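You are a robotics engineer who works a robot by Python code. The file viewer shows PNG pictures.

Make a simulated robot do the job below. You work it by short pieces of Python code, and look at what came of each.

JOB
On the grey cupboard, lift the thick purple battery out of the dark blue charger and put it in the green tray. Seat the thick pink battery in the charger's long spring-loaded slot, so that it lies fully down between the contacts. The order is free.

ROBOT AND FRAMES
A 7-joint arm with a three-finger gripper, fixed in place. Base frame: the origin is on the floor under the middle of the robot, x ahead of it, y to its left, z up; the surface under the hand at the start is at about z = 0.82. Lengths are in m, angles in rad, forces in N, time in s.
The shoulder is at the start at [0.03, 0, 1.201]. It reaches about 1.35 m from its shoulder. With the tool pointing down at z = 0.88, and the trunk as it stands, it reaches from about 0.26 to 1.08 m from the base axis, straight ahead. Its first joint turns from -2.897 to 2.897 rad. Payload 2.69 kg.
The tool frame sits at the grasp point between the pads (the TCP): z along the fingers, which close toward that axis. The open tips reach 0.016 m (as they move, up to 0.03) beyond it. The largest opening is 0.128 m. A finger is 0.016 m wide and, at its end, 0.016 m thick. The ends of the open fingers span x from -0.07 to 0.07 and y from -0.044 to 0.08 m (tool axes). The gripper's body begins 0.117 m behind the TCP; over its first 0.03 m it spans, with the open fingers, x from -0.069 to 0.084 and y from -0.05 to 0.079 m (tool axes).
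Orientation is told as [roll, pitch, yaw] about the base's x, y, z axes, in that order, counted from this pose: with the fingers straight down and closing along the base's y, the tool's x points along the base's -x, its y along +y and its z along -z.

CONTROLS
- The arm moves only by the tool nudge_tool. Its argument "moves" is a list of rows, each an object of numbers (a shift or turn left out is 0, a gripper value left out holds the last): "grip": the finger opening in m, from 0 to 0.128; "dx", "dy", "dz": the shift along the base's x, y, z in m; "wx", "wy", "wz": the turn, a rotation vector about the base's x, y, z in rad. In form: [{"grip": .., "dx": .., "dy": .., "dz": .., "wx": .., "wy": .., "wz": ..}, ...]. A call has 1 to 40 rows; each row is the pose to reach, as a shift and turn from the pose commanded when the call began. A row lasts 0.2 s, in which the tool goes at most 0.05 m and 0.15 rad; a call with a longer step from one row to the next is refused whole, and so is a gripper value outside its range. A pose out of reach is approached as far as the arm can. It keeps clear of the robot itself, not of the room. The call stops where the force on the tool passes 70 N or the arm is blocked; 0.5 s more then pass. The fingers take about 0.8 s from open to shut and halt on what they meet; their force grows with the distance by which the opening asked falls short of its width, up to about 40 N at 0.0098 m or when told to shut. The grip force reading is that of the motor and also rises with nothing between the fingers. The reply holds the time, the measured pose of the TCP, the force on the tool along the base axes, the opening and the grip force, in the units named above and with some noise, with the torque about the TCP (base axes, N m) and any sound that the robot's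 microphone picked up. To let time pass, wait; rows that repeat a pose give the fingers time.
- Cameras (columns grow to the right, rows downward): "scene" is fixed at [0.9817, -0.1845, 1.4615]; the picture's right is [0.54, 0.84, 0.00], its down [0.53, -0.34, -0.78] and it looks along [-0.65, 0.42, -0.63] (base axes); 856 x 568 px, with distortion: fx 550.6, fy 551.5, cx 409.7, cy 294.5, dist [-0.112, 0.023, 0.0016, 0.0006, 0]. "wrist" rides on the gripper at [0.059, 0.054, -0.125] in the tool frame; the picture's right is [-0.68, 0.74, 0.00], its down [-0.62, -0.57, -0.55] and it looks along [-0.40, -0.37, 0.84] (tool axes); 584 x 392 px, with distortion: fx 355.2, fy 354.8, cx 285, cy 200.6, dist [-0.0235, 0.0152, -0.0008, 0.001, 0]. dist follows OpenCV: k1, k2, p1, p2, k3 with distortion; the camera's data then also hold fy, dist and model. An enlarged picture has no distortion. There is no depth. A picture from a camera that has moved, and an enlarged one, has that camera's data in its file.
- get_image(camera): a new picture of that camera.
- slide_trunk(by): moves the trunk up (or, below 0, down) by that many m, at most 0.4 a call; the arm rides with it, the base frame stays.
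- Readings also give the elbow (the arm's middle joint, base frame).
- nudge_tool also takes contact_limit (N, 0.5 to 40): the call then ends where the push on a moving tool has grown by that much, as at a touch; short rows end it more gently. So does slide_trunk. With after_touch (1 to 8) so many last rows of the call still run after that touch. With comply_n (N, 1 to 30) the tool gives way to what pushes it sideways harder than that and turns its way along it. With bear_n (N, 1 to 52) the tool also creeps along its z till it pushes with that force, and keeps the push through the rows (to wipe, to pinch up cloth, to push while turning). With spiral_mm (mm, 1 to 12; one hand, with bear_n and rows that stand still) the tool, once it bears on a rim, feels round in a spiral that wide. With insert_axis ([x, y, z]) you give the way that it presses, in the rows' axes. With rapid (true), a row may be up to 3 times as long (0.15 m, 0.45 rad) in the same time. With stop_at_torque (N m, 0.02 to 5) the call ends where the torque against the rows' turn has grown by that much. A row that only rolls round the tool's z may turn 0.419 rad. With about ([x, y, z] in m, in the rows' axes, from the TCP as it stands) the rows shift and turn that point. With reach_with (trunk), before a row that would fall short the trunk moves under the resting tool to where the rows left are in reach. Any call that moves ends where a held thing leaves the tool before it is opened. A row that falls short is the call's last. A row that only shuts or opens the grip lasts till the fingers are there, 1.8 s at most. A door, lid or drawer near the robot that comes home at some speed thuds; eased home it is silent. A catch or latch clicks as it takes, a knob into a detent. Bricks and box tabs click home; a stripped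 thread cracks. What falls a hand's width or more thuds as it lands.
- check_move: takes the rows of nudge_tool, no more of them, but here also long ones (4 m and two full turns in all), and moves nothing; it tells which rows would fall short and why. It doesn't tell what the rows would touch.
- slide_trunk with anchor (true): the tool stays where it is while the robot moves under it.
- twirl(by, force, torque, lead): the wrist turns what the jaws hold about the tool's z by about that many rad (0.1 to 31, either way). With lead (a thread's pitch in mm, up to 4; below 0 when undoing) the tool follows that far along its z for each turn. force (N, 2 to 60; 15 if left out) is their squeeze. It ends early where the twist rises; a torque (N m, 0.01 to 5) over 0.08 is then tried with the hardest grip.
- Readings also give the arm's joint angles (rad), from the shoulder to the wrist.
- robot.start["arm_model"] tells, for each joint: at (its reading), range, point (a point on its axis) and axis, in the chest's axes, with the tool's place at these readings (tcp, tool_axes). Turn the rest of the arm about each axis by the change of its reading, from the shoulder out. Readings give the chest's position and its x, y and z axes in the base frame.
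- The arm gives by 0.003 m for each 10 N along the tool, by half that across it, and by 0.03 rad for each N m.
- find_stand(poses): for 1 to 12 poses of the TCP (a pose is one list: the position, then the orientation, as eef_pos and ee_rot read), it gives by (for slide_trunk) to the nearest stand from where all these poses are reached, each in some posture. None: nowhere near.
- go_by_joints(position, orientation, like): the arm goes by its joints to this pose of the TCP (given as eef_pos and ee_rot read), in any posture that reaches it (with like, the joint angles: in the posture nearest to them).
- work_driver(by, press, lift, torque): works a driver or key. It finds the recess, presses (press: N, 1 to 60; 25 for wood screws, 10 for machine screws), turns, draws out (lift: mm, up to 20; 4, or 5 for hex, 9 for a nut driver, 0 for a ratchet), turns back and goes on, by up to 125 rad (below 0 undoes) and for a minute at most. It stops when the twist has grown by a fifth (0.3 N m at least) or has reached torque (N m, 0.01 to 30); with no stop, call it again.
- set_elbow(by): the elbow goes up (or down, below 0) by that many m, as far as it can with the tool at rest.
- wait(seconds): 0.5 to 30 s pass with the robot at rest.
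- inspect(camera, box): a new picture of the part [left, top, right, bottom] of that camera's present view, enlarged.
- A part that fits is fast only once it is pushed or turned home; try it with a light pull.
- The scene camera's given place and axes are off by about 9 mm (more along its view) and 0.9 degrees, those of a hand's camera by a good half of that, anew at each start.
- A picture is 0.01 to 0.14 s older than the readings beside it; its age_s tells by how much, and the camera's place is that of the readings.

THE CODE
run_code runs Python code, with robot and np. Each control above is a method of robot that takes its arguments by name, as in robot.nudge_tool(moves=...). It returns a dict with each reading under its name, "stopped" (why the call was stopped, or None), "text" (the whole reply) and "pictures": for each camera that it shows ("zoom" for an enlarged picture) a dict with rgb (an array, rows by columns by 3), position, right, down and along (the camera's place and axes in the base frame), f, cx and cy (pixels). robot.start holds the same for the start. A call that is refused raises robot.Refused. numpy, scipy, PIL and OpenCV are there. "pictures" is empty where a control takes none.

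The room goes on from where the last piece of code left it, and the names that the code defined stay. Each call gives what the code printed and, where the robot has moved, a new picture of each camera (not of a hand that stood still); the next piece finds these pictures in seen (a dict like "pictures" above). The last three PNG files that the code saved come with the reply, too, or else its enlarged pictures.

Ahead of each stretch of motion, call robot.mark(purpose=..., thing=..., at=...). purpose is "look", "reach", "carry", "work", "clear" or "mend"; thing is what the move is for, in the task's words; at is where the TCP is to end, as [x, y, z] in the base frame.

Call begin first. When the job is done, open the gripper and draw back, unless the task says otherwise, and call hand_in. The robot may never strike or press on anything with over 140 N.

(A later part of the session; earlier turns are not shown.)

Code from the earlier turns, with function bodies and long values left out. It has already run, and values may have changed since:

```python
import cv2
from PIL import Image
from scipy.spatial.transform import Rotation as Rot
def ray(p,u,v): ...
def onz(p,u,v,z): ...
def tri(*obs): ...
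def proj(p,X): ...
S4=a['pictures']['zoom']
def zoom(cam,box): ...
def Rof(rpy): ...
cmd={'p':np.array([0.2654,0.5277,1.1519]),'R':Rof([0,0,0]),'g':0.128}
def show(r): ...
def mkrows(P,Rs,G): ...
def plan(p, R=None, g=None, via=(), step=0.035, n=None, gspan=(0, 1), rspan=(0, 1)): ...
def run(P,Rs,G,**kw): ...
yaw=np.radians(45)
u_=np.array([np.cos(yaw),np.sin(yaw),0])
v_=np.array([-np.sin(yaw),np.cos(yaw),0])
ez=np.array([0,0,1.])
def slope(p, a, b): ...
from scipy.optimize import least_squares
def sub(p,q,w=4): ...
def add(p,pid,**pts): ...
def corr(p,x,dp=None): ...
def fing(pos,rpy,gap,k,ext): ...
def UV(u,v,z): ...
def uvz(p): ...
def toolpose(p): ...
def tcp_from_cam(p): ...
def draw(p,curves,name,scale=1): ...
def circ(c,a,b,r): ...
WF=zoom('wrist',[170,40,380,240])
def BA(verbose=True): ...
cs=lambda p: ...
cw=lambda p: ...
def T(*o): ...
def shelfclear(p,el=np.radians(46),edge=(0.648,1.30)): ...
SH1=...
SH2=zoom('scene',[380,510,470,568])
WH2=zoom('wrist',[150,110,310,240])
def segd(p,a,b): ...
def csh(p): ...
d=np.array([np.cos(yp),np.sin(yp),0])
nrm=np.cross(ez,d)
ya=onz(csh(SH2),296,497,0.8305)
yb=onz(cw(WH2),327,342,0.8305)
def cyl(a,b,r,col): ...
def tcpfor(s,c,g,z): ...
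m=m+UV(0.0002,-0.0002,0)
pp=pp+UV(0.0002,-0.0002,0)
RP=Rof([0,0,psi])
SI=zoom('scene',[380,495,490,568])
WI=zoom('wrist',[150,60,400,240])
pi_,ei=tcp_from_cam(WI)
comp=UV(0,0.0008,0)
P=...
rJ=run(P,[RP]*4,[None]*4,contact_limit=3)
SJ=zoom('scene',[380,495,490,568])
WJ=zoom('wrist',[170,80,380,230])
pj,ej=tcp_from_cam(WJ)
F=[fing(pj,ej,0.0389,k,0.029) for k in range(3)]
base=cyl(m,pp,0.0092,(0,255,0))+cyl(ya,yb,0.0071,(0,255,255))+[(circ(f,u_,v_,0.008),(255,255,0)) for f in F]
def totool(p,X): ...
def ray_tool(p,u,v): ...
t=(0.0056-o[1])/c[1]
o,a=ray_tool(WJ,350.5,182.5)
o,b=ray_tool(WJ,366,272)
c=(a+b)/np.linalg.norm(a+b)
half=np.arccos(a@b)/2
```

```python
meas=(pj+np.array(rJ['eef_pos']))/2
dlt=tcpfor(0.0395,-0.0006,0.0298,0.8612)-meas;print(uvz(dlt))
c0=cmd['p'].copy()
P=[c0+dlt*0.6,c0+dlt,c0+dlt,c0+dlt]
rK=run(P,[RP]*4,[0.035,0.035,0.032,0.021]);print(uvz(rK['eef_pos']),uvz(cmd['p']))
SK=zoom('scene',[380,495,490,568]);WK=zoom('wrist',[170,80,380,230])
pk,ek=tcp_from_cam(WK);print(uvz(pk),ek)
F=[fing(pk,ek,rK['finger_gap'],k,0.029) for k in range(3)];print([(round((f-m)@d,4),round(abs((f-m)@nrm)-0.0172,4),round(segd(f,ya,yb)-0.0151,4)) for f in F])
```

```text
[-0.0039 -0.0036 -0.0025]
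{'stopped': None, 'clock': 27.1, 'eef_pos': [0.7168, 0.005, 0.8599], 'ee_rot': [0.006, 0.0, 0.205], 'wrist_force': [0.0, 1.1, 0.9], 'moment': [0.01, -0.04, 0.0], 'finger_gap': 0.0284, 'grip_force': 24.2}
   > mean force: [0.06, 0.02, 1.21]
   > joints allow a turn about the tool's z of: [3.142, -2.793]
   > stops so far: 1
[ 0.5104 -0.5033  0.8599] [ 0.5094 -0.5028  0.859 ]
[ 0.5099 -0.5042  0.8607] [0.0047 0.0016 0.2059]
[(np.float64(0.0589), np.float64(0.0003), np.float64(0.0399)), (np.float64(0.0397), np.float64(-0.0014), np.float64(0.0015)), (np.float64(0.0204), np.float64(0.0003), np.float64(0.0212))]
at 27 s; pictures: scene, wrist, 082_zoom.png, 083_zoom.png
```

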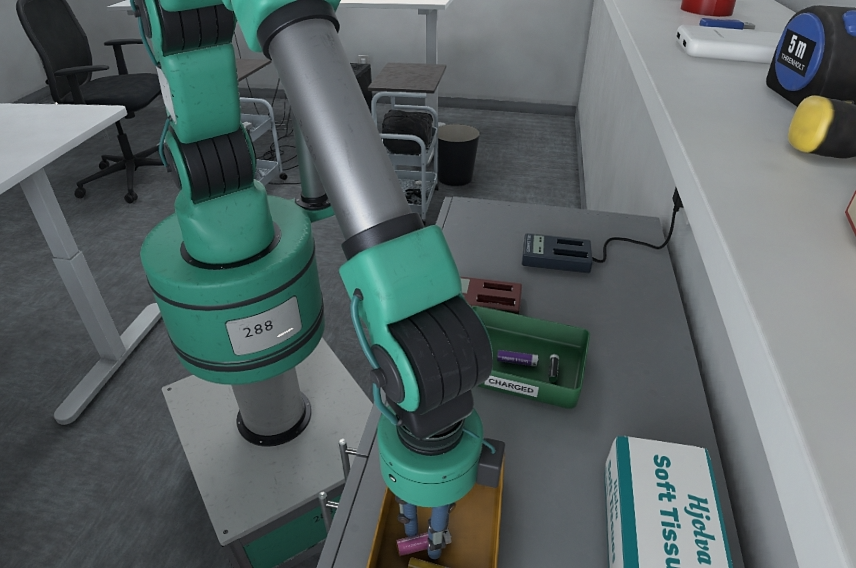

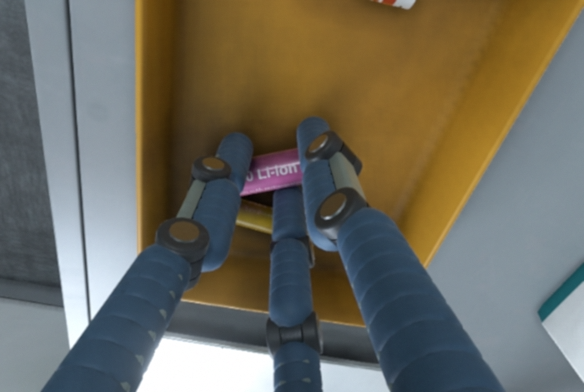

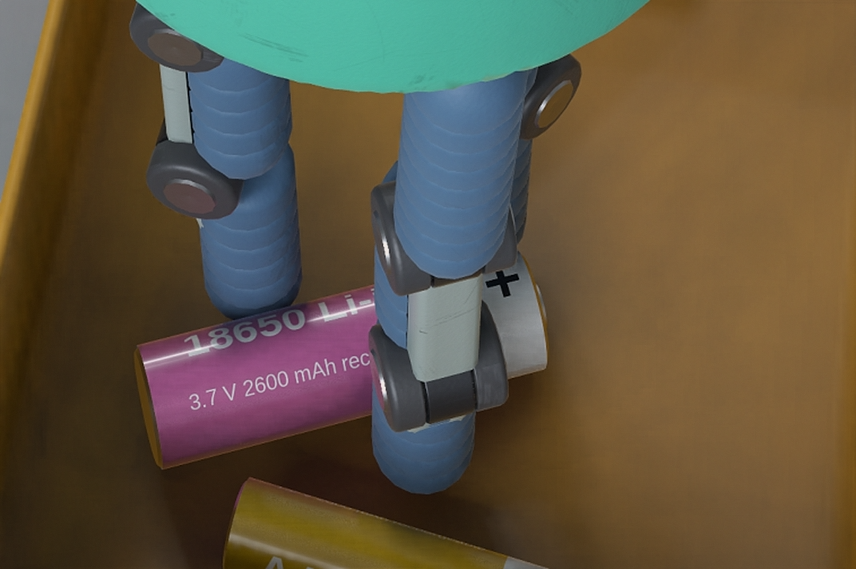

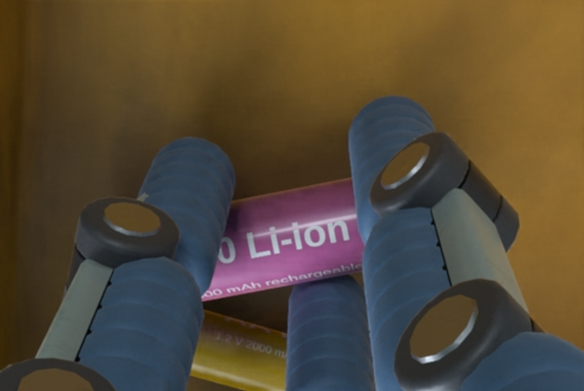

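```python
for nm,q in (('B1',(153,230)),('B4',(150,312)),('B3',(647,363)),('B2',(641,279))): print(nm,uvz(onz(cs(SH1),*sub(SH1,q),0.8494)))
psiC=yaw-np.pi/3-0.002;RC=Rof([0,0,psiC])
s0=uvz(cmd['p'])
pl=plan(UV(0.6805,0.116,0.895),RC,None,via=[UV(s0[0],s0[1],0.95),UV(s0[0],s0[1]+0.01,0.965),UV(0.55,-0.1,0.945),UV(0.61,0.115,0.925),UV(0.672,0.116,0.903)],step=0.045,rspan=(0.08,0.85))
for p in pl[0]: print(uvz(p),round(shelfclear(p),3))
c=robot.check_move(moves=mkrows(*pl))['text'];print(c)
if 'every row' in c and min(shelfclear(p) for p in pl[0])>0.013:
    robot.mark(purpose='carry',thing="thick pink battery to the charger's long slot",at=UV(0.6805,0.116,0.879).tolist())
    rL=run(*pl);print(uvz(rL['eef_pos']),rL['joint angles'])
    SL0=zoom('scene',[490,10,670,150]);SL=zoom('scene',[543,230,603,270]);WL=zoom('wrist',[130,40,400,240])
    print(uvz(tcp_from_cam(WL)[0]),tcp_from_cam(WL)[1],psiC)
```

```text
B1 [0.6402 0.1215 0.8494]
B4 [0.6401 0.1002 0.8494]
B3 [0.7076 0.0999 0.8494]
B2 [0.7075 0.1213 0.8494]
[ 0.5094 -0.5028  0.8626] 0.155
[ 0.5095 -0.5026  0.8729] 0.15
[ 0.5096 -0.5005  0.8892] 0.14
[ 0.5106 -0.491   0.9088] 0.128
[ 0.5131 -0.4693  0.9242] 0.117
[ 0.5167 -0.4398  0.9335] 0.109
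[ 0.5213 -0.4056  0.939 ] 0.102
[ 0.5267 -0.3681  0.9421] 0.096
[ 0.5328 -0.3282  0.9435] 0.09
[ 0.5397 -0.2864  0.9437] 0.084
[ 0.5473 -0.2436  0.9429] 0.079
[ 0.5557 -0.2003  0.9414] 0.073
[ 0.5647 -0.1571  0.9391] 0.068
[ 0.5744 -0.1148  0.9363] 0.063
[ 0.5847 -0.0739  0.9331] 0.058
[ 0.5956 -0.0351  0.9294] 0.053
[0.6071 0.0009 0.9253] 0.047
[0.6191 0.0334 0.921 ] 0.041
[0.6316 0.0616 0.9164] 0.036
[0.6444 0.0848 0.9115] 0.029
[0.6571 0.102  0.9064] 0.024
[0.6689 0.1123 0.9014] 0.018
[0.6776 0.1158 0.897 ] 0.015
[0.6805 0.116  0.895 ] 0.014
every row is in reach
{'stopped': None, 'clock': 32.4, 'eef_pos': [0.3998, 0.5625, 0.8976], 'ee_rot': [0.001, -0.003, -0.261], 'wrist_force': [0.3, -0.1, 0.1], 'moment': [0.0, -0.01, -0.03], 'finger_gap': 0.0277, 'grip_force': 23.8}
   > joints allow a turn about the tool's z of: [1.745, -4.189]
   > stops so far: 1
[0.6804 0.115  0.8976] [-0.99, 0.215, 0.532, 1.606, 0.0, 0.787, 1.25]
[0.6798 0.115  0.8969] [ 0.0012  0.     -0.2587] -0.26379938779914935
at 32 s; pictures: scene, wrist, 087_zoom.png, 088_zoom.png, 089_zoom.png
```

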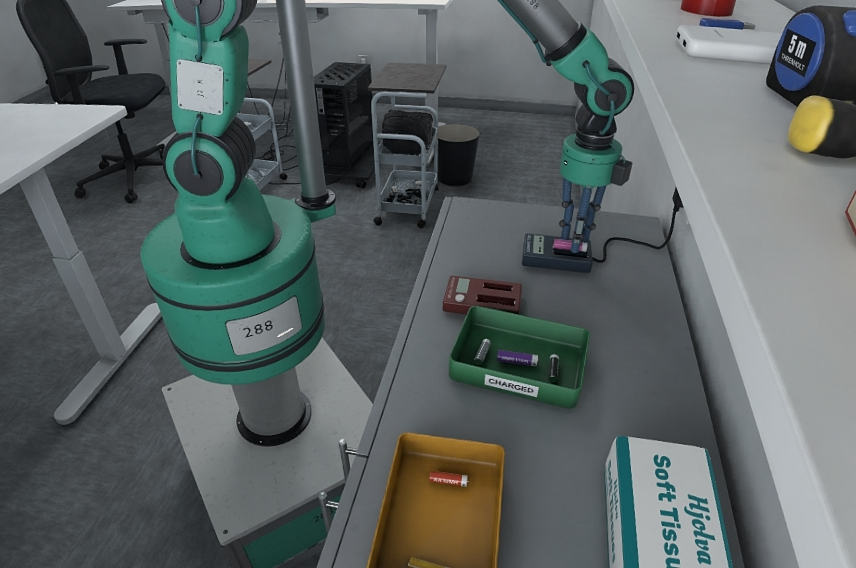

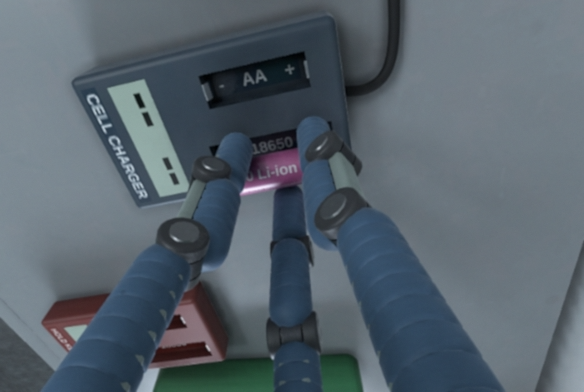

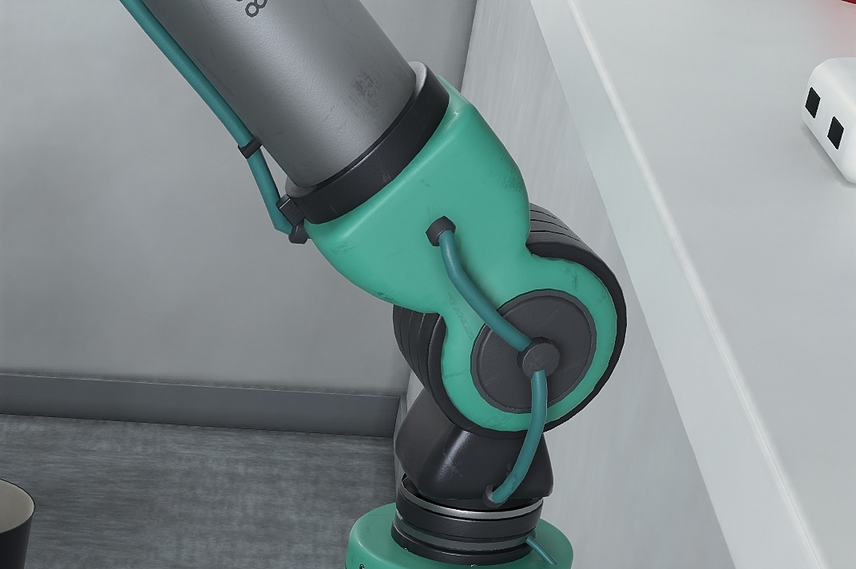

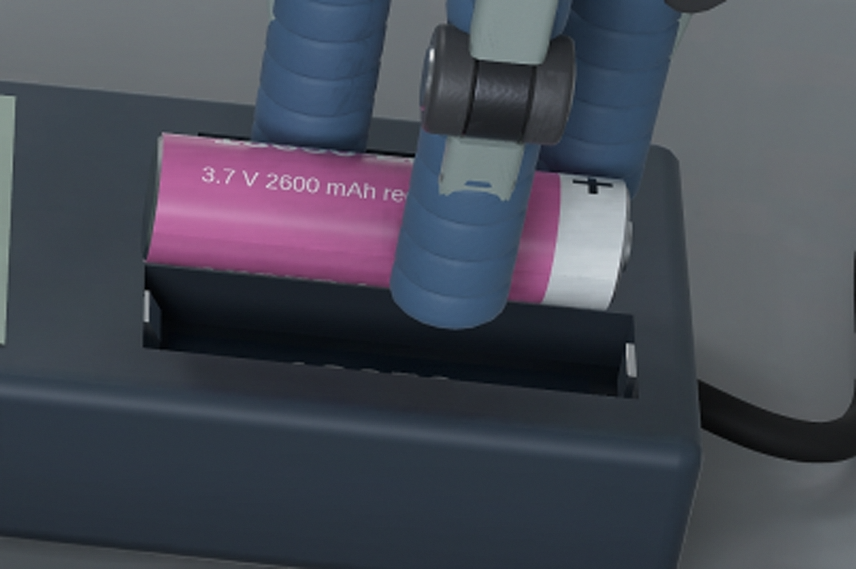

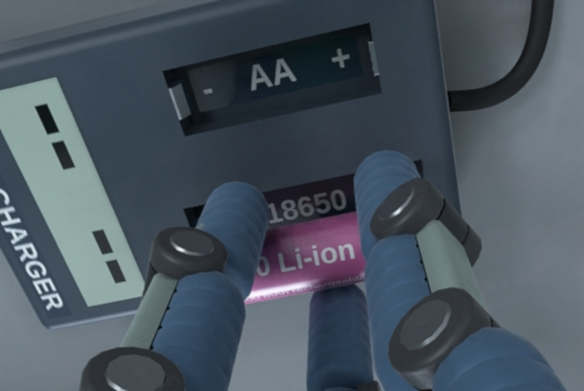

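```python
WL2=zoom('wrist',[200,105,345,205])
zt=0.8494
ref={k:onz(cs(SH1),*sub(SH1,q),zt) for k,q in dict(B1=(153,230),B4=(150,312),B3=(647,363),B2=(641,279),A1=(207,97),A2=(580,134),A3=(582,198),A4=(206,160)).items()}
os_=[ref[k]-onz(cs(SL),*sub(SL,q),zt) for k,q in dict(B4=(143,348),B3=(639,399),B2=(634,315)).items()];print([uvz(x) for x in os_])
ow_=[ref[k]-onz(cw(WL),*sub(WL,q),zt) for k,q in dict(A1=(163,71),A2=(370,23),A3=(382,93),A4=(185,136),B1=(183,209),B2=(422,160)).items()];print([uvz(x) for x in ow_])
def shifted(p,o): q=dict(p);q['position']=p['position']+o;return q
def edge(p,xs_,y0f,w=7):
    im=cv2.GaussianBlur(p['rgb'].astype(np.float32),(0,0),0.7)[:,:,0];out=[]
    for x in xs_:
        y0=int(round(y0f(x)));col=im[y0-w:y0+w+1,x-1:x+2].mean(1);g=np.abs(np.diff(col));i=np.clip(g.argmax(),1,len(g)-2)
        out.append((x,y0-w+i+0.5+0.5*(g[i-1]-g[i+1])/(g[i-1]-2*g[i]+g[i+1])))
    return np.array(out)
print(edge(SL,[170,190,390,405,550,600],lambda x:132+(x-163)*0.103),edge(SL,[160,200,380,530,600],lambda x:262+(x-147)*0.106))
```

```text
[array([ 0.0001, -0.0002,  0.    ]), array([ 0.    , -0.0001,  0.    ]), array([-0.0001,  0.0001,  0.    ])]
[array([-0.0013, -0.001 ,  0.    ]), array([-0.0009, -0.0012,  0.    ]), array([-0.0011, -0.0011,  0.    ]), array([-0.0013, -0.0012,  0.    ]), array([-0.0013, -0.0009,  0.    ]), array([-0.0009, -0.0012,  0.    ])]
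[[170.     133.3261]
 [190.     135.3849]
 [390.     155.1848]
 [405.     157.0758]
 [550.     172.0811]
 [600.     182.2076]] [[160.     265.5322]
 [200.     269.2443]
 [380.     287.1121]
 [530.     303.0763]
 [600.     309.8186]]
at 32 s; pictures: 091_zoom.png
```

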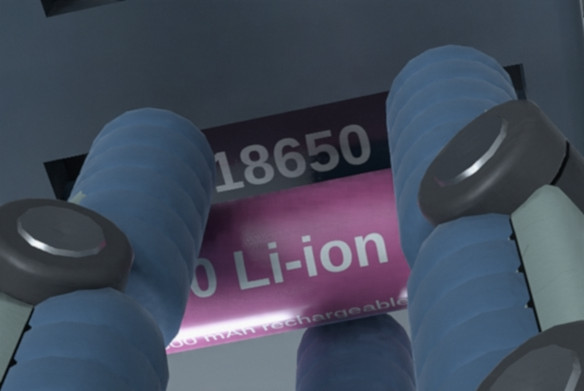

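```python
ow=np.mean(ow_,0)
cS=cs(SL);cW=shifted(cw(WL2),ow)
et=edge(WL2,[222,250,280,320,350,380],lambda x:206-(x-215)*0.215,5);print(et)
sil=[(cS,q) for q in [(170,133.3),(190,135.4),(390,155.2),(405,157.1),(550,172.1),(160,265.5),(200,269.2),(380,287.1),(530,303.1),(600,309.8)]]+[(cW,q) for q in et]+[(cW,q) for q in [(172,353),(290,331.5),(402,310)]]
def f(x,R=None):
    a=UV(0.642,x[0],x[1]);b=UV(0.706,x[2],x[3]);t=(b-a)/np.linalg.norm(b-a);r=[]
    for p,q in sil:
        o,dd=ray(p,*q);n=np.cross(t,dd);n/=np.linalg.norm(n);r.append((abs(n@(a-o))-x[4])*1000)
    return np.array(r)
s=least_squares(f,[0.11,0.868,0.11,0.868,0.009],x_scale=0.001);print(s.x,s.fun)
def along(p,q,a,b):
    o,dd=ray(p,*q);t=(b-a)/np.linalg.norm(b-a);sol=np.linalg.lstsq(np.c_[t,-dd],o-a,rcond=None)[0];return (a+t*sol[0])@u_
a=UV(0.642,*s.x[:2]);b=UV(0.706,*s.x[2:4])
print('pink: wrap start',along(cS,(163,132.5),a,b),'band',along(cS,(560,173),a,b),'body end',along(cS,(625,180),a,b))
a2=UV(0.642,0.1107,0.8503);b2=UV(0.706,0.1106,0.8503)
print('purple: wrap start',along(cs(S4),(173,203),a2,b2),'band',along(cs(S4),(565,243),a2,b2),'body end',along(cs(S4),(629,249),a2,b2))
print('slot then',uvz(onz(cs(S4),144,311,zt)),uvz(onz(cs(S4),640,363,zt)),'now',uvz(ref['B4']),uvz(ref['B3']))
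for q in [(180,203.5),(400,225.5),(620,248)]:
    o,dd=ray(cs(S4),*q);n=np.cross(u_,dd);n/=np.linalg.norm(n);n*=np.sign(n[2]);print('purple axis z',0.8503+(n@(o-a2)-s.x[4])/n[2])
Image.fromarray(np.hstack([cv2.resize(SH1['rgb'][220:330,120:210].astype(np.uint8),None,fx=6,fy=6,interpolation=cv2.INTER_CUBIC),cv2.resize(SH1['rgb'][270:380,590:680].astype(np.uint8),None,fx=6,fy=6,interpolation=cv2.INTER_CUBIC)])).point(lambda v:min(255,int(255*(v/200)**0.6))).save('a.png')
WL3=zoom('wrist',[190,45,325,115])
```

```text
[[222.     205.665 ]
 [250.     195.2056]
 [280.     189.7506]
 [320.     181.5505]
 [350.     175.4431]
 [380.     169.5412]]
[0.1088 0.8687 0.109  0.8683 0.0091] [ 0.0891  0.0758  0.1081  0.0535 -0.0114  0.142   0.0835 -0.006   0.0687
 -0.0017 -0.4745  0.1157  0.0275  0.0257  0.019  -0.013  -0.2109 -0.0511
 -0.0403]
pink: wrap start 0.6388759882245275 band 0.6927037563995364 body end 0.7014364452526605
purple: wrap start 0.6418031475565981 band 0.6955245200254081 body end 0.7041963297132987
slot then [0.6392 0.1003 0.8494] [0.7066 0.1    0.8494] now [0.6401 0.1002 0.8494] [0.7076 0.0999 0.8494]
purple axis z 0.850312327009388
purple axis z 0.8502912184143768
purple axis z 0.8501880137704065
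at 32 s; pictures: a.png
```

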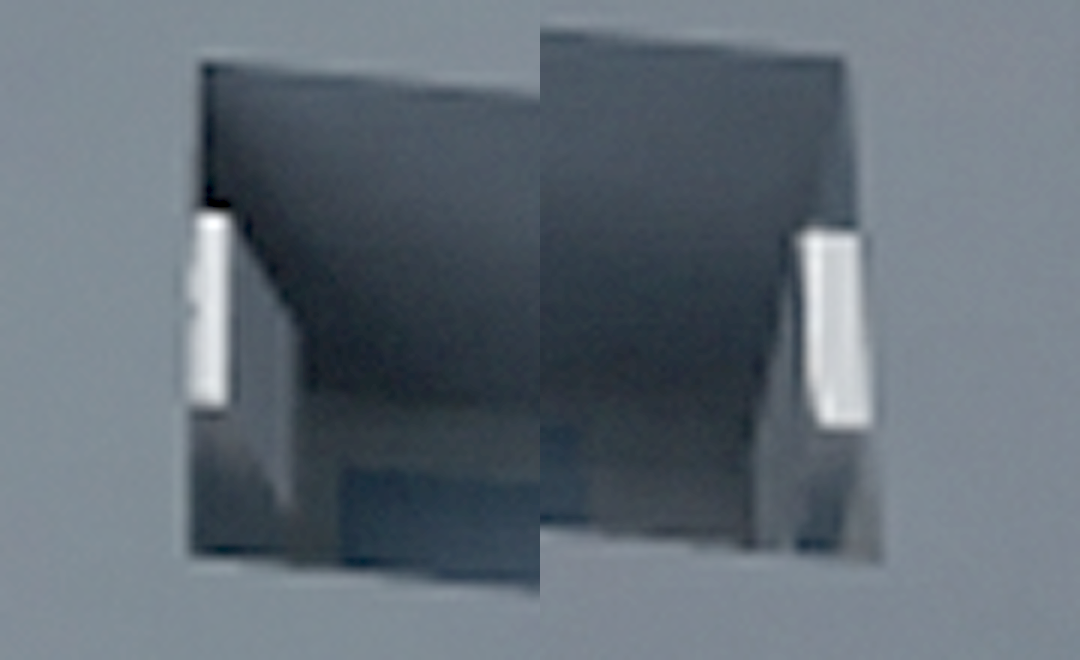

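```python
c0=cmd['p'].copy();dl=UV(0.0031,0.0016,-0.007)
RC=Rof([0,0,psiC-0.005])
P=[c0+dl*np.array([.5,.5,.25]),c0+dl*np.array([.9,.9,.6]),c0+dl*np.array([1,1,.9]),c0+dl]
rM=run(P,[RC]*4,[None]*4,contact_limit=3);print(uvz(rM['eef_pos']),uvz(cmd['p']))
SM=zoom('scene',[543,230,603,270]);WM=zoom('wrist',[130,40,400,240])
print(uvz(tcp_from_cam(WM)[0]),tcp_from_cam(WM)[1])
def track(p0,p1,box,rad=130):
    x0,y0,x1,y1=box;a=p0['rgb'].astype(np.float32);b=p1['rgb'].astype(np.float32)
    X0,Y0=max(0,x0-rad),max(0,y0-rad)
    r=cv2.matchTemplate(b[Y0:y1+rad,X0:x1+rad],a[y0:y1,x0:x1],cv2.TM_CCOEFF_NORMED);j,i=np.unravel_index(r.argmax(),r.shape)
    sx=0.5*(r[j,i-1]-r[j,i+1])/(r[j,i-1]-2*r[j,i]+r[j,i+1]);sy=0.5*(r[j-1,i]-r[j+1,i])/(r[j-1,i]-2*r[j,i]+r[j+1,i])
    return np.array([X0+i+sx-x0,Y0+j+sy-y0]),r.max()
print(track(SL,SM,(195,162,330,200)),track(SL,SM,(545,180,615,250)))
```

```text
{'stopped': None, 'clock': 33.6, 'eef_pos': [0.4007, 0.5651, 0.8897], 'ee_rot': [0.002, -0.002, -0.268], 'wrist_force': [0.6, 0.4, -0.6], 'moment': [0.04, 0.01, 0.01], 'finger_gap': 0.0277, 'grip_force': 23.9}
   > joints allow a turn about the tool's z of: [1.745, -4.189]
   > stops so far: 1
[0.6829 0.1162 0.8897] [0.6836 0.1176 0.888 ]
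[0.6842 0.1158 0.8911] [ 0.     -0.0006 -0.2674]
(array([16.7311, 37.0203]), np.float32(0.91981715)) (array([15.3251, 38.88  ]), np.float32(0.9939298))
at 34 s; pictures: scene, wrist, 094_zoom.png, 095_zoom.png
```

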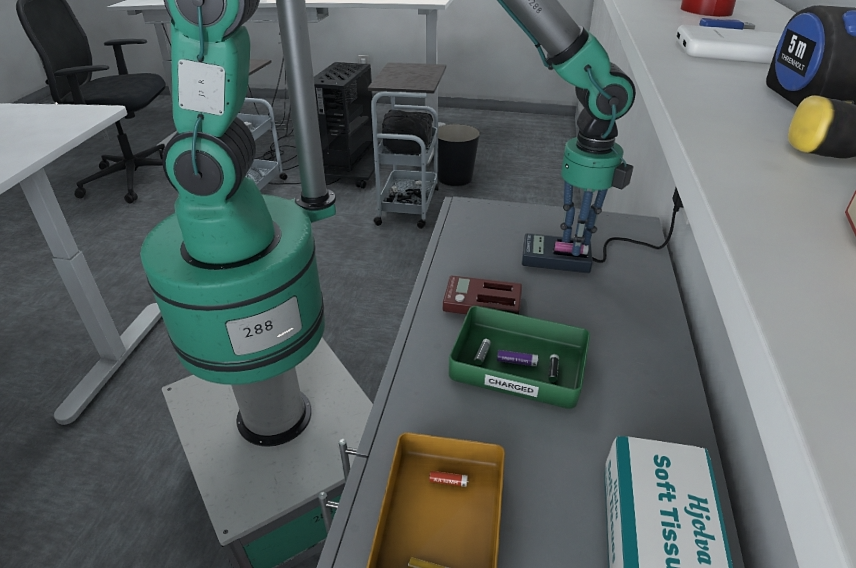

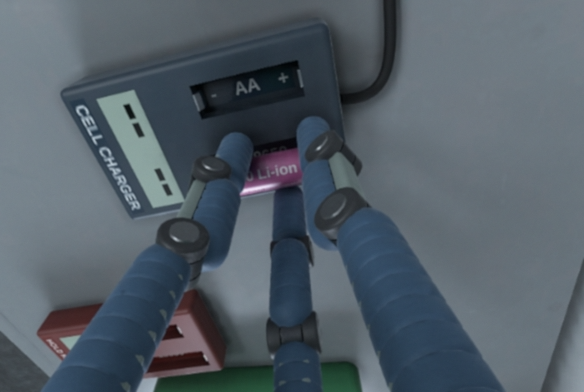

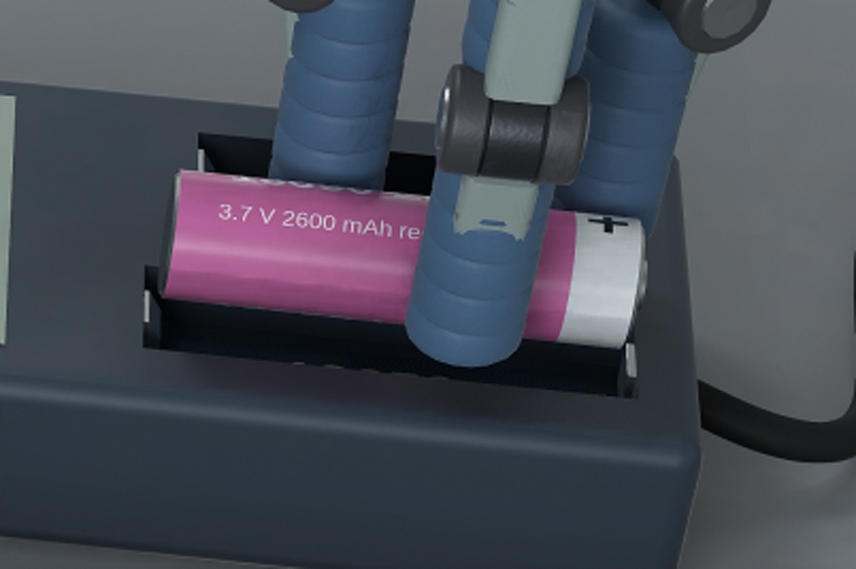

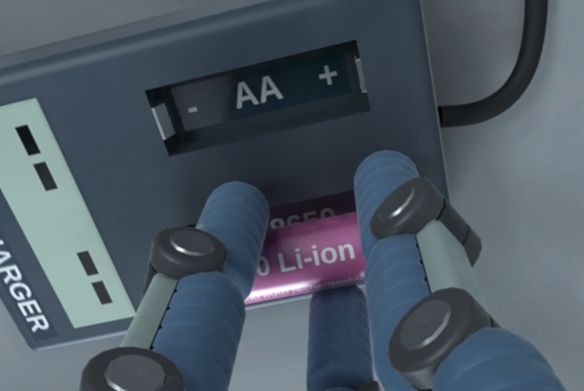

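```python
cWL=shifted(cw(WL),ow)
def est(Sx,Wx,wpts,chg=np.zeros(3)):
    t1,_=track(SL,Sx,(195,162,330,200));t2,_=track(SL,Sx,(545,180,615,235))
    def surf(q):
        o,dd=ray(cS,*q);return o+dd*((0.103-o@v_)/(dd@v_))
    q1,q2=np.array([262,181.]),np.array([580,207.]);X1,X2=surf(q1),surf(q2);piv=UV(0.674,0.1089,0.8685)
    def g(x):
        Rm=Rot.from_rotvec(x[3:]).as_matrix();mv=lambda X:piv+Rm@(X-piv)+x[:3]
        w=dict(cWL);w.update(position=mv(cWL['position']),right=Rm@cWL['right'],down=Rm@cWL['down'],along=Rm@cWL['along'])
        r=list(proj(cS,mv(X1))-q1-t1)+list(proj(cS,mv(X2))-q2-t2)
        for q0,q in wpts: r+=list(proj(w,onz(cWL,*sub(WL,q0),zt)+chg)-sub(Wx,q))
        return np.r_[r,x[3:]/0.02]
    s=least_squares(g,np.zeros(6),x_scale=0.001)
    print('shift',uvz(s.x[:3]),'rot',uvz(s.x[3:]),'res',np.abs(s.fun).max())
    D=uvz(s.x[:3]);print('from seated (mm): u',1000*(D[0]-0.00373),'v',1000*(0.1089+D[1]-0.1107),'z',1000*(0.8685+D[2]-0.8503))
est(SM,WM,[((163,71),(145,90)),((370,23),(358,39)),((382,93),(370,111)),((185,136),(168,156)),((56,77),(37,98)),((88,307),(74,328))])
```

```text
shift [ 0.0034  0.0019 -0.0071] rot [-0.0015  0.0011 -0.0084] res 0.4216936224161626
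from seated (mm): u -0.3476911355595677 v 0.05521998592941668 z 11.125981982906819
at 34 s; pictures: none, as the robot has not moved
```

```python
c0=cmd['p'].copy()
P=[c0+UV(-0.0002,0,-z) for z in (0.0012,0.0028,0.0046,0.0064,0.008,0.0094,0.0106,0.0116,0.0125)]
robot.mark(purpose='work',thing="press the thick pink battery into the long slot",at=UV(0.6835,0.1165,0.879).tolist())
rN=run(P,[RC]*len(P),[None]*len(P),contact_limit=8);print(uvz(rN['eef_pos']),uvz(cmd['p']))
SN=zoom('scene',[543,230,603,270]);WN=zoom('wrist',[130,40,400,240]);SN2=zoom('scene',[500,215,620,295])
print(uvz(tcp_from_cam(WN)[0]),tcp_from_cam(WN)[1])
```

```text
{'stopped': "stopped in row 6: the force on the tool changed by as much as was asked; the commanded pose now lies on the row's line, as far along as the tool got", 'clock': 35.3, 'eef_pos': [0.4008, 0.5659, 0.8861], 'ee_rot': [0.002, -0.002, -0.268], 'wrist_force': [0.3, 0.5, -0.9], 'moment': [0.01, 0.01, 0.01], 'finger_gap': 0.0277, 'grip_force': 23.6}
   > joints allow a turn about the tool's z of: [1.745, -4.189]
   > stops so far: 1
   > stopped in row 6: the force on the tool changed by as much as was asked; the commanded pose now lies on the row's line, as far along as the tool got
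[0.6836 0.1167 0.8861] [0.6836 0.1167 0.8861]
[0.6845 0.1173 0.8855] [ 0.     -0.0012 -0.2674]
at 35 s; pictures: scene, wrist, 098_zoom.png, 099_zoom.png, 100_zoom.png
```

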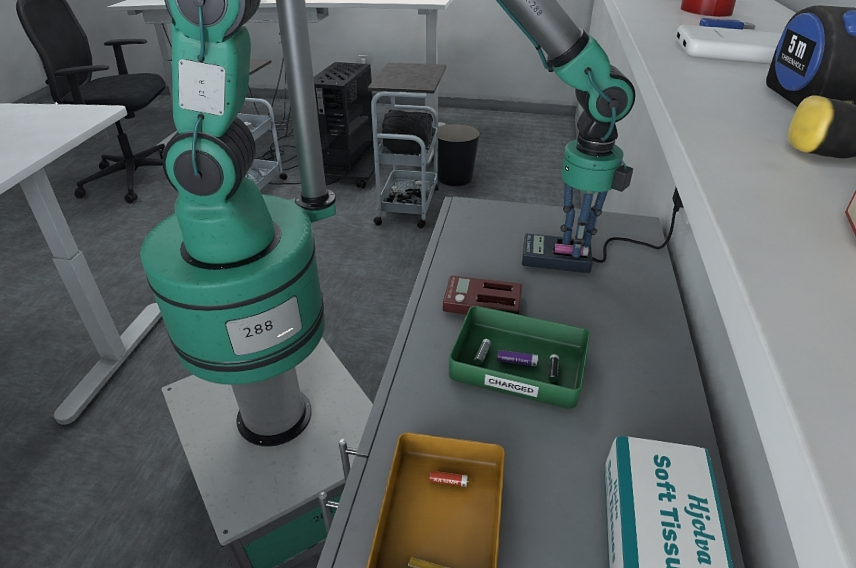

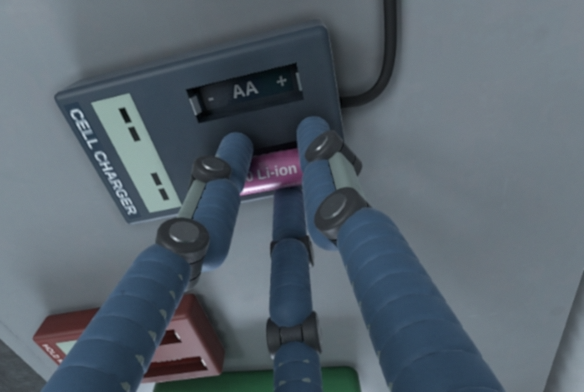

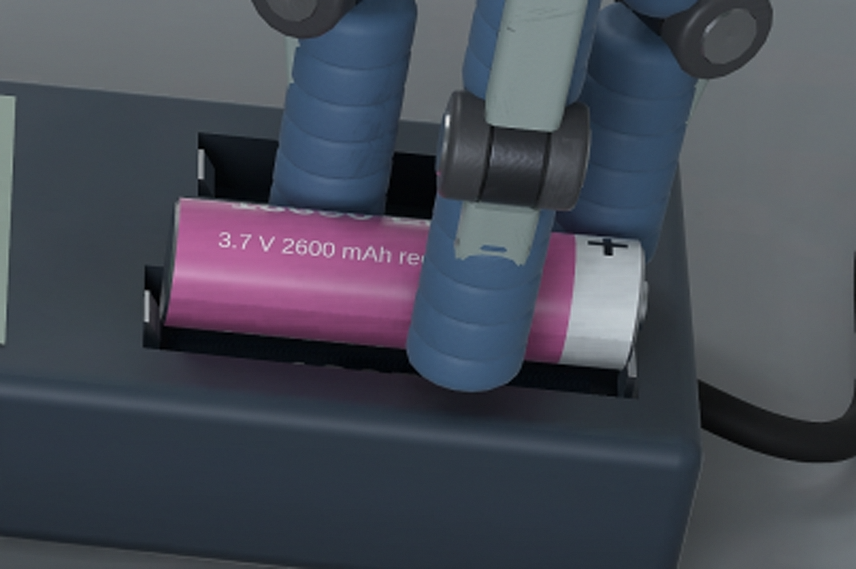

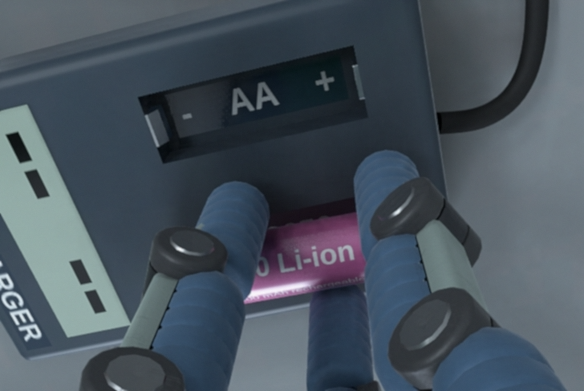

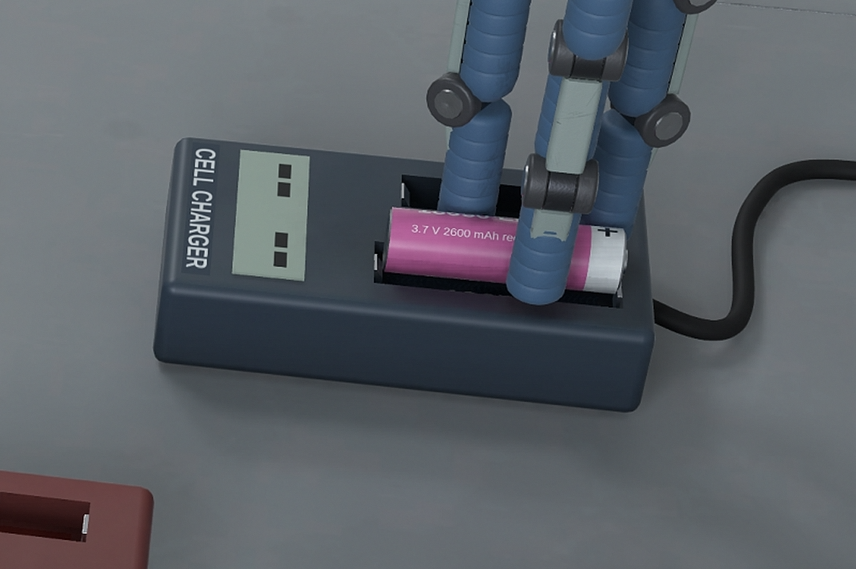

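```python
est(SN,WN,[((163,71),(138,97)),((370,23),(355,45)),((382,93),(367,118)),((185,136),(162,164)),((56,77),(27,104)),((88,307),(67,338))])
print(track(SM,SN,(211,199,346,237)),track(SM,SN,(560,219,630,280)))
print(track(WM,WN,(275,235,355,275),10),track(WM,WN,(160,225,225,270),10))
SN3=zoom('scene',[548,240,566,258]);SN4=zoom('scene',[577,242,595,260])
def br(p): return np.clip(255*(p['rgb']/220.)**0.65,0,255).astype(np.uint8)
Image.fromarray(np.hstack([br(SN3)[:,130:730],br(SN4)[:,130:730]])).save('a.png')
```

```text
shift [ 0.0041  0.002  -0.0112] rot [ 0.0004 -0.0101 -0.0063] res 1.351747994129596
from seated (mm): u 0.35059838867834614 v 0.2229413959326243 z 7.004418771984322
(array([-0.4064, 27.5688]), np.float32(0.9000915)) (array([-0.3024, 22.3329]), np.float32(0.98933274))
(array([-0.5454,  0.9879]), np.float32(0.97979766)) (array([-0.0853,  0.0046]), np.float32(0.9934524))
at 35 s; pictures: a.png
```

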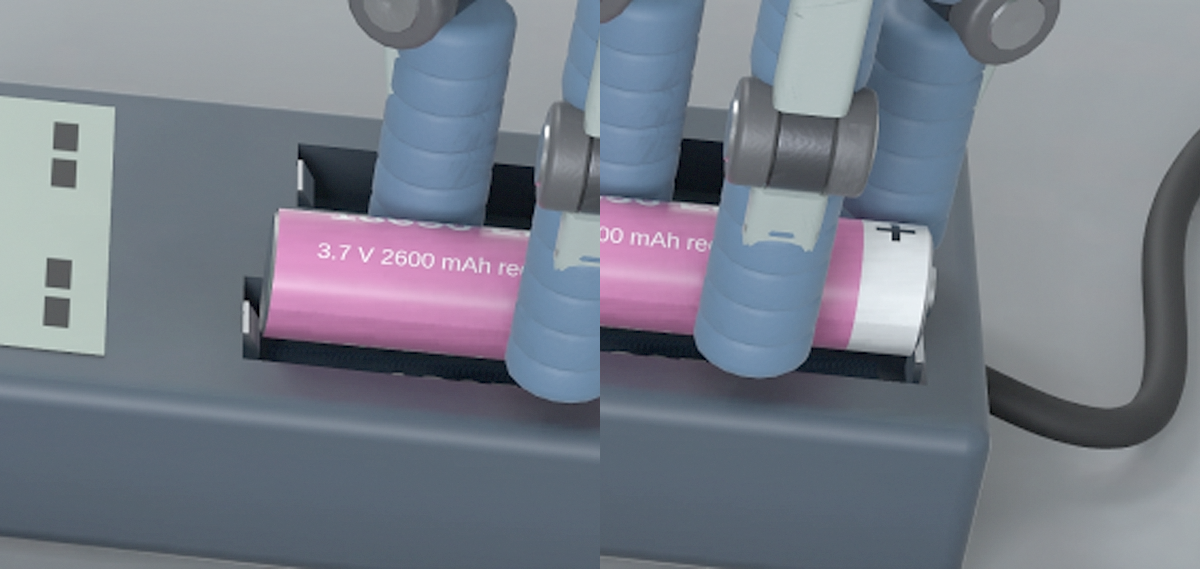

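```python
cmd['p']=UV(0.6834,0.1176,0.886);cmd['R']=RC
c0=cmd['p'].copy()
P=[c0+UV(-0.0008,0,0),c0+UV(-0.0014,-0.0001,0)]
rO=run(P,[RC]*2,[None]*2);print(uvz(rO['eef_pos']),uvz(rO['wrist_force']))
SO=zoom('scene',[543,230,603,270]);WO=zoom('wrist',[130,40,400,240])
print(uvz(tcp_from_cam(WO)[0]),tcp_from_cam(WO)[1])
print(track(SN,SO,(211,227,346,265)),track(SN,SO,(560,241,630,300)),'charger',track(SN,SO,(120,330,175,365),15))
```

```text
{'stopped': None, 'clock': 36.2, 'eef_pos': [0.4, 0.5653, 0.8853], 'ee_rot': [0.002, -0.002, -0.268], 'wrist_force': [0.7, 0.4, 0.3], 'moment': [0.02, 0.0, -0.06], 'finger_gap': 0.0283, 'grip_force': 23.2}
   > joints allow a turn about the tool's z of: [1.745, -4.189]
   > stops so far: 1
[0.6826 0.1169 0.8853] [ 0.7778 -0.2121  0.3   ]
[0.6841 0.1159 0.8863] [ 0.0021  0.0009 -0.2675]
(array([-10.0567,  -1.8559]), np.float32(0.9427063)) (array([-10.001 ,  -2.0026]), np.float32(0.99498165)) charger (array([-0.2016,  0.0284]), np.float32(0.98901284))
at 36 s; pictures: scene, wrist, 105_zoom.png, 106_zoom.png
```

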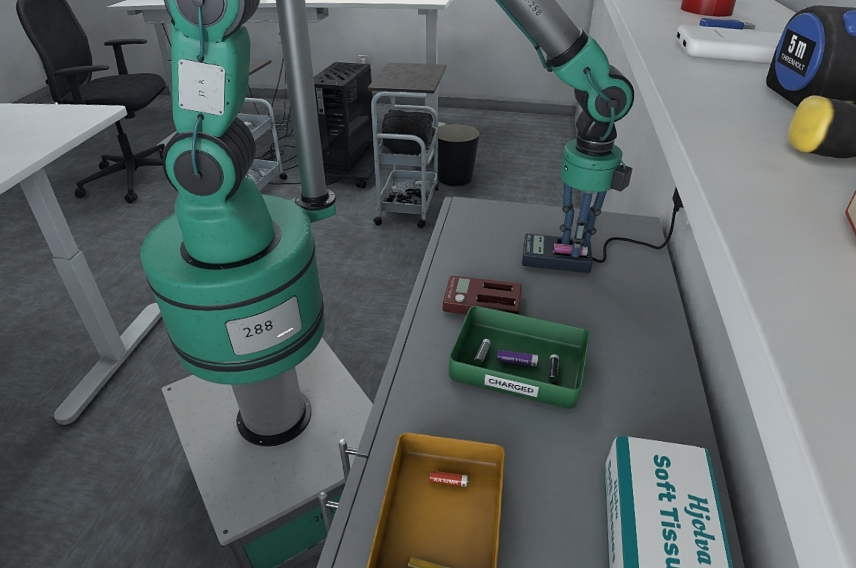

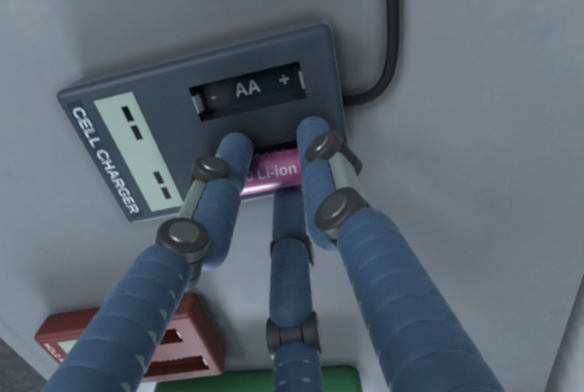

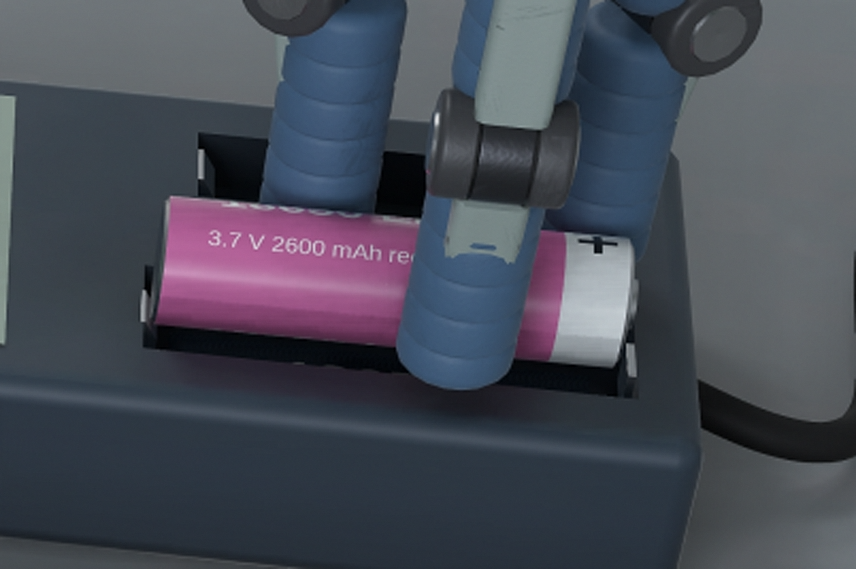

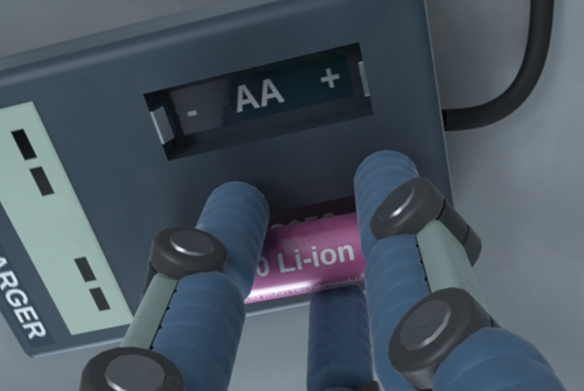

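```python
c0=cmd['p'].copy()
P=[c0+UV(du,0,-z) for du,z in ((0,0.0012),(0,0.0028),(0.0001,0.0044),(0.0003,0.0058),(0.0005,0.007),(0.0005,0.008),(0.0005,0.009),(0.0005,0.010))]
rP=run(P,[RC]*len(P),[None]*len(P),contact_limit=10);print(uvz(rP['eef_pos']),uvz(rP['wrist_force']))
SP=zoom('scene',[545,235,600,270]);WP=zoom('wrist',[130,40,400,240]);SP2=zoom('scene',[500,215,620,295])
print(uvz(tcp_from_cam(WP)[0]),tcp_from_cam(WP)[1])
```

```text
{'stopped': None, 'clock': 37.9, 'eef_pos': [0.4013, 0.565, 0.8796], 'ee_rot': [0.0, 0.0, -0.268], 'wrist_force': [-1.0, -1.5, 9.1], 'moment': [-0.06, 0.09, 0.02], 'finger_gap': 0.0276, 'grip_force': 24.2}
   > joints allow a turn about the tool's z of: [1.745, -4.189]
   > stops so far: 1
[0.6833 0.1158 0.8796] [-1.7678 -0.3536  9.1   ]
[0.6818 0.1161 0.8798] [ 0.0007  0.0008 -0.2679]
at 38 s; pictures: scene, wrist, 109_zoom.png, 110_zoom.png, 111_zoom.png
```

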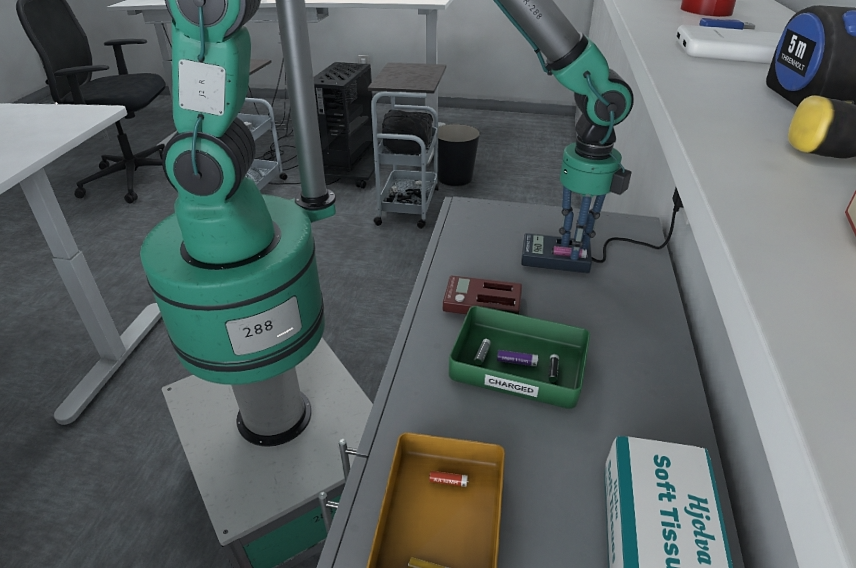

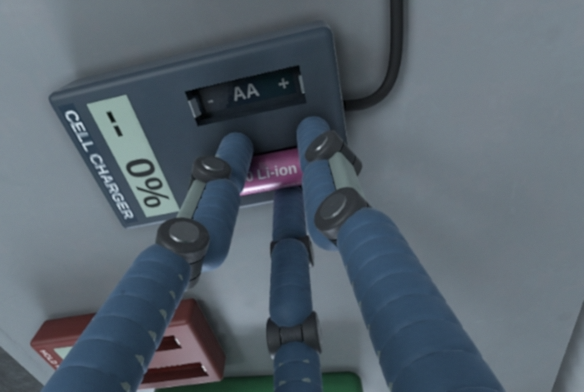

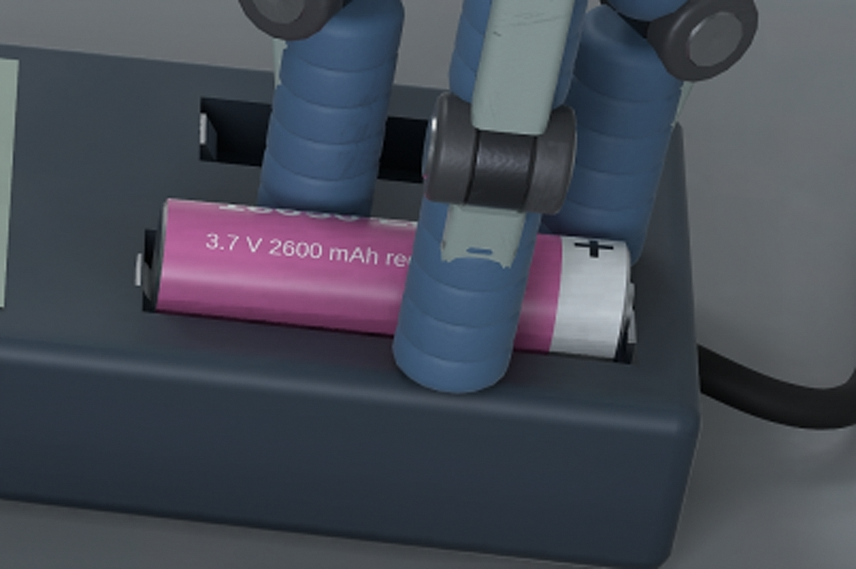

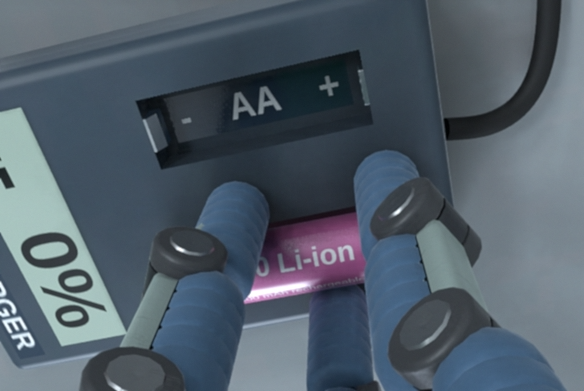

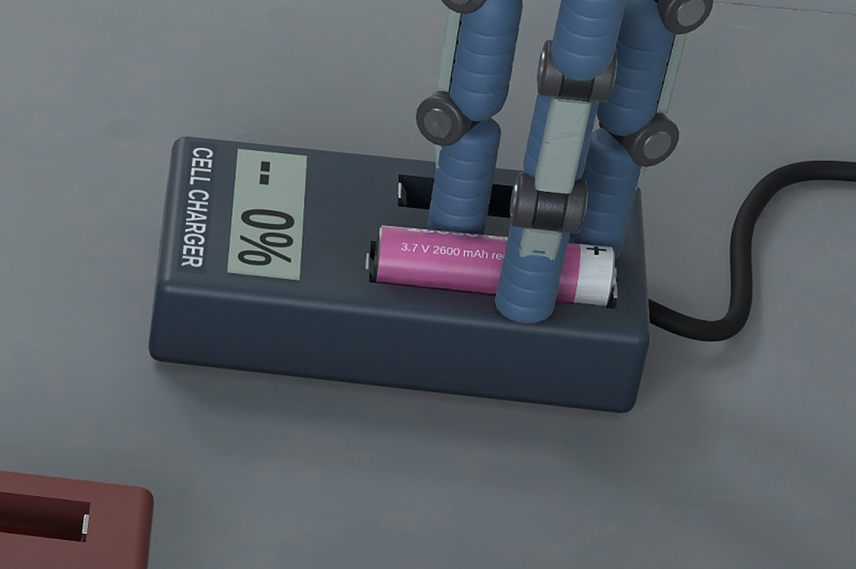

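```python
c0=cmd['p'].copy();print(uvz(c0))
robot.mark(purpose='clear',thing='thick pink battery',at=UV(0.6825,0.1175,0.8925).tolist())
rQ=run([c0+0.0025*ez,c0+0.0025*ez],[RC]*2,[None,0.038])
if rQ['finger_gap']>0.035:
    rQ=run(*plan(UV(0.6825,0.1178,0.8928),RC,None,n=3))
print(uvz(rQ['eef_pos']))
SQ=zoom('scene',[545,235,600,270]);WQ=zoom('wrist',[130,40,400,240])
```

```text
[0.6825 0.1175 0.876 ]
{'stopped': None, 'clock': 38.8, 'eef_pos': [0.4015, 0.5653, 0.88], 'ee_rot': [0.002, 0.002, -0.267], 'wrist_force': [-0.1, 0.3, 2.6], 'moment': [0.0, 0.05, 0.04], 'finger_gap': 0.0378, 'grip_force': 0.1}
   > joints allow a turn about the tool's z of: [1.745, -4.189]
   > stops so far: 1
{'stopped': None, 'clock': 39.8, 'eef_pos': [0.401, 0.5659, 0.893], 'ee_rot': [0.001, 0.0, -0.269], 'wrist_force': [-0.7, 0.4, 0.7], 'moment': [0.04, -0.02, 0.01], 'finger_gap': 0.0378, 'grip_force': 0.1}
   > joints allow a turn about the tool's z of: [1.745, -4.189]
   > stops so far: 1
[0.6837 0.1166 0.893 ]
at 40 s; pictures: scene, wrist, 115_zoom.png, 116_zoom.png
```

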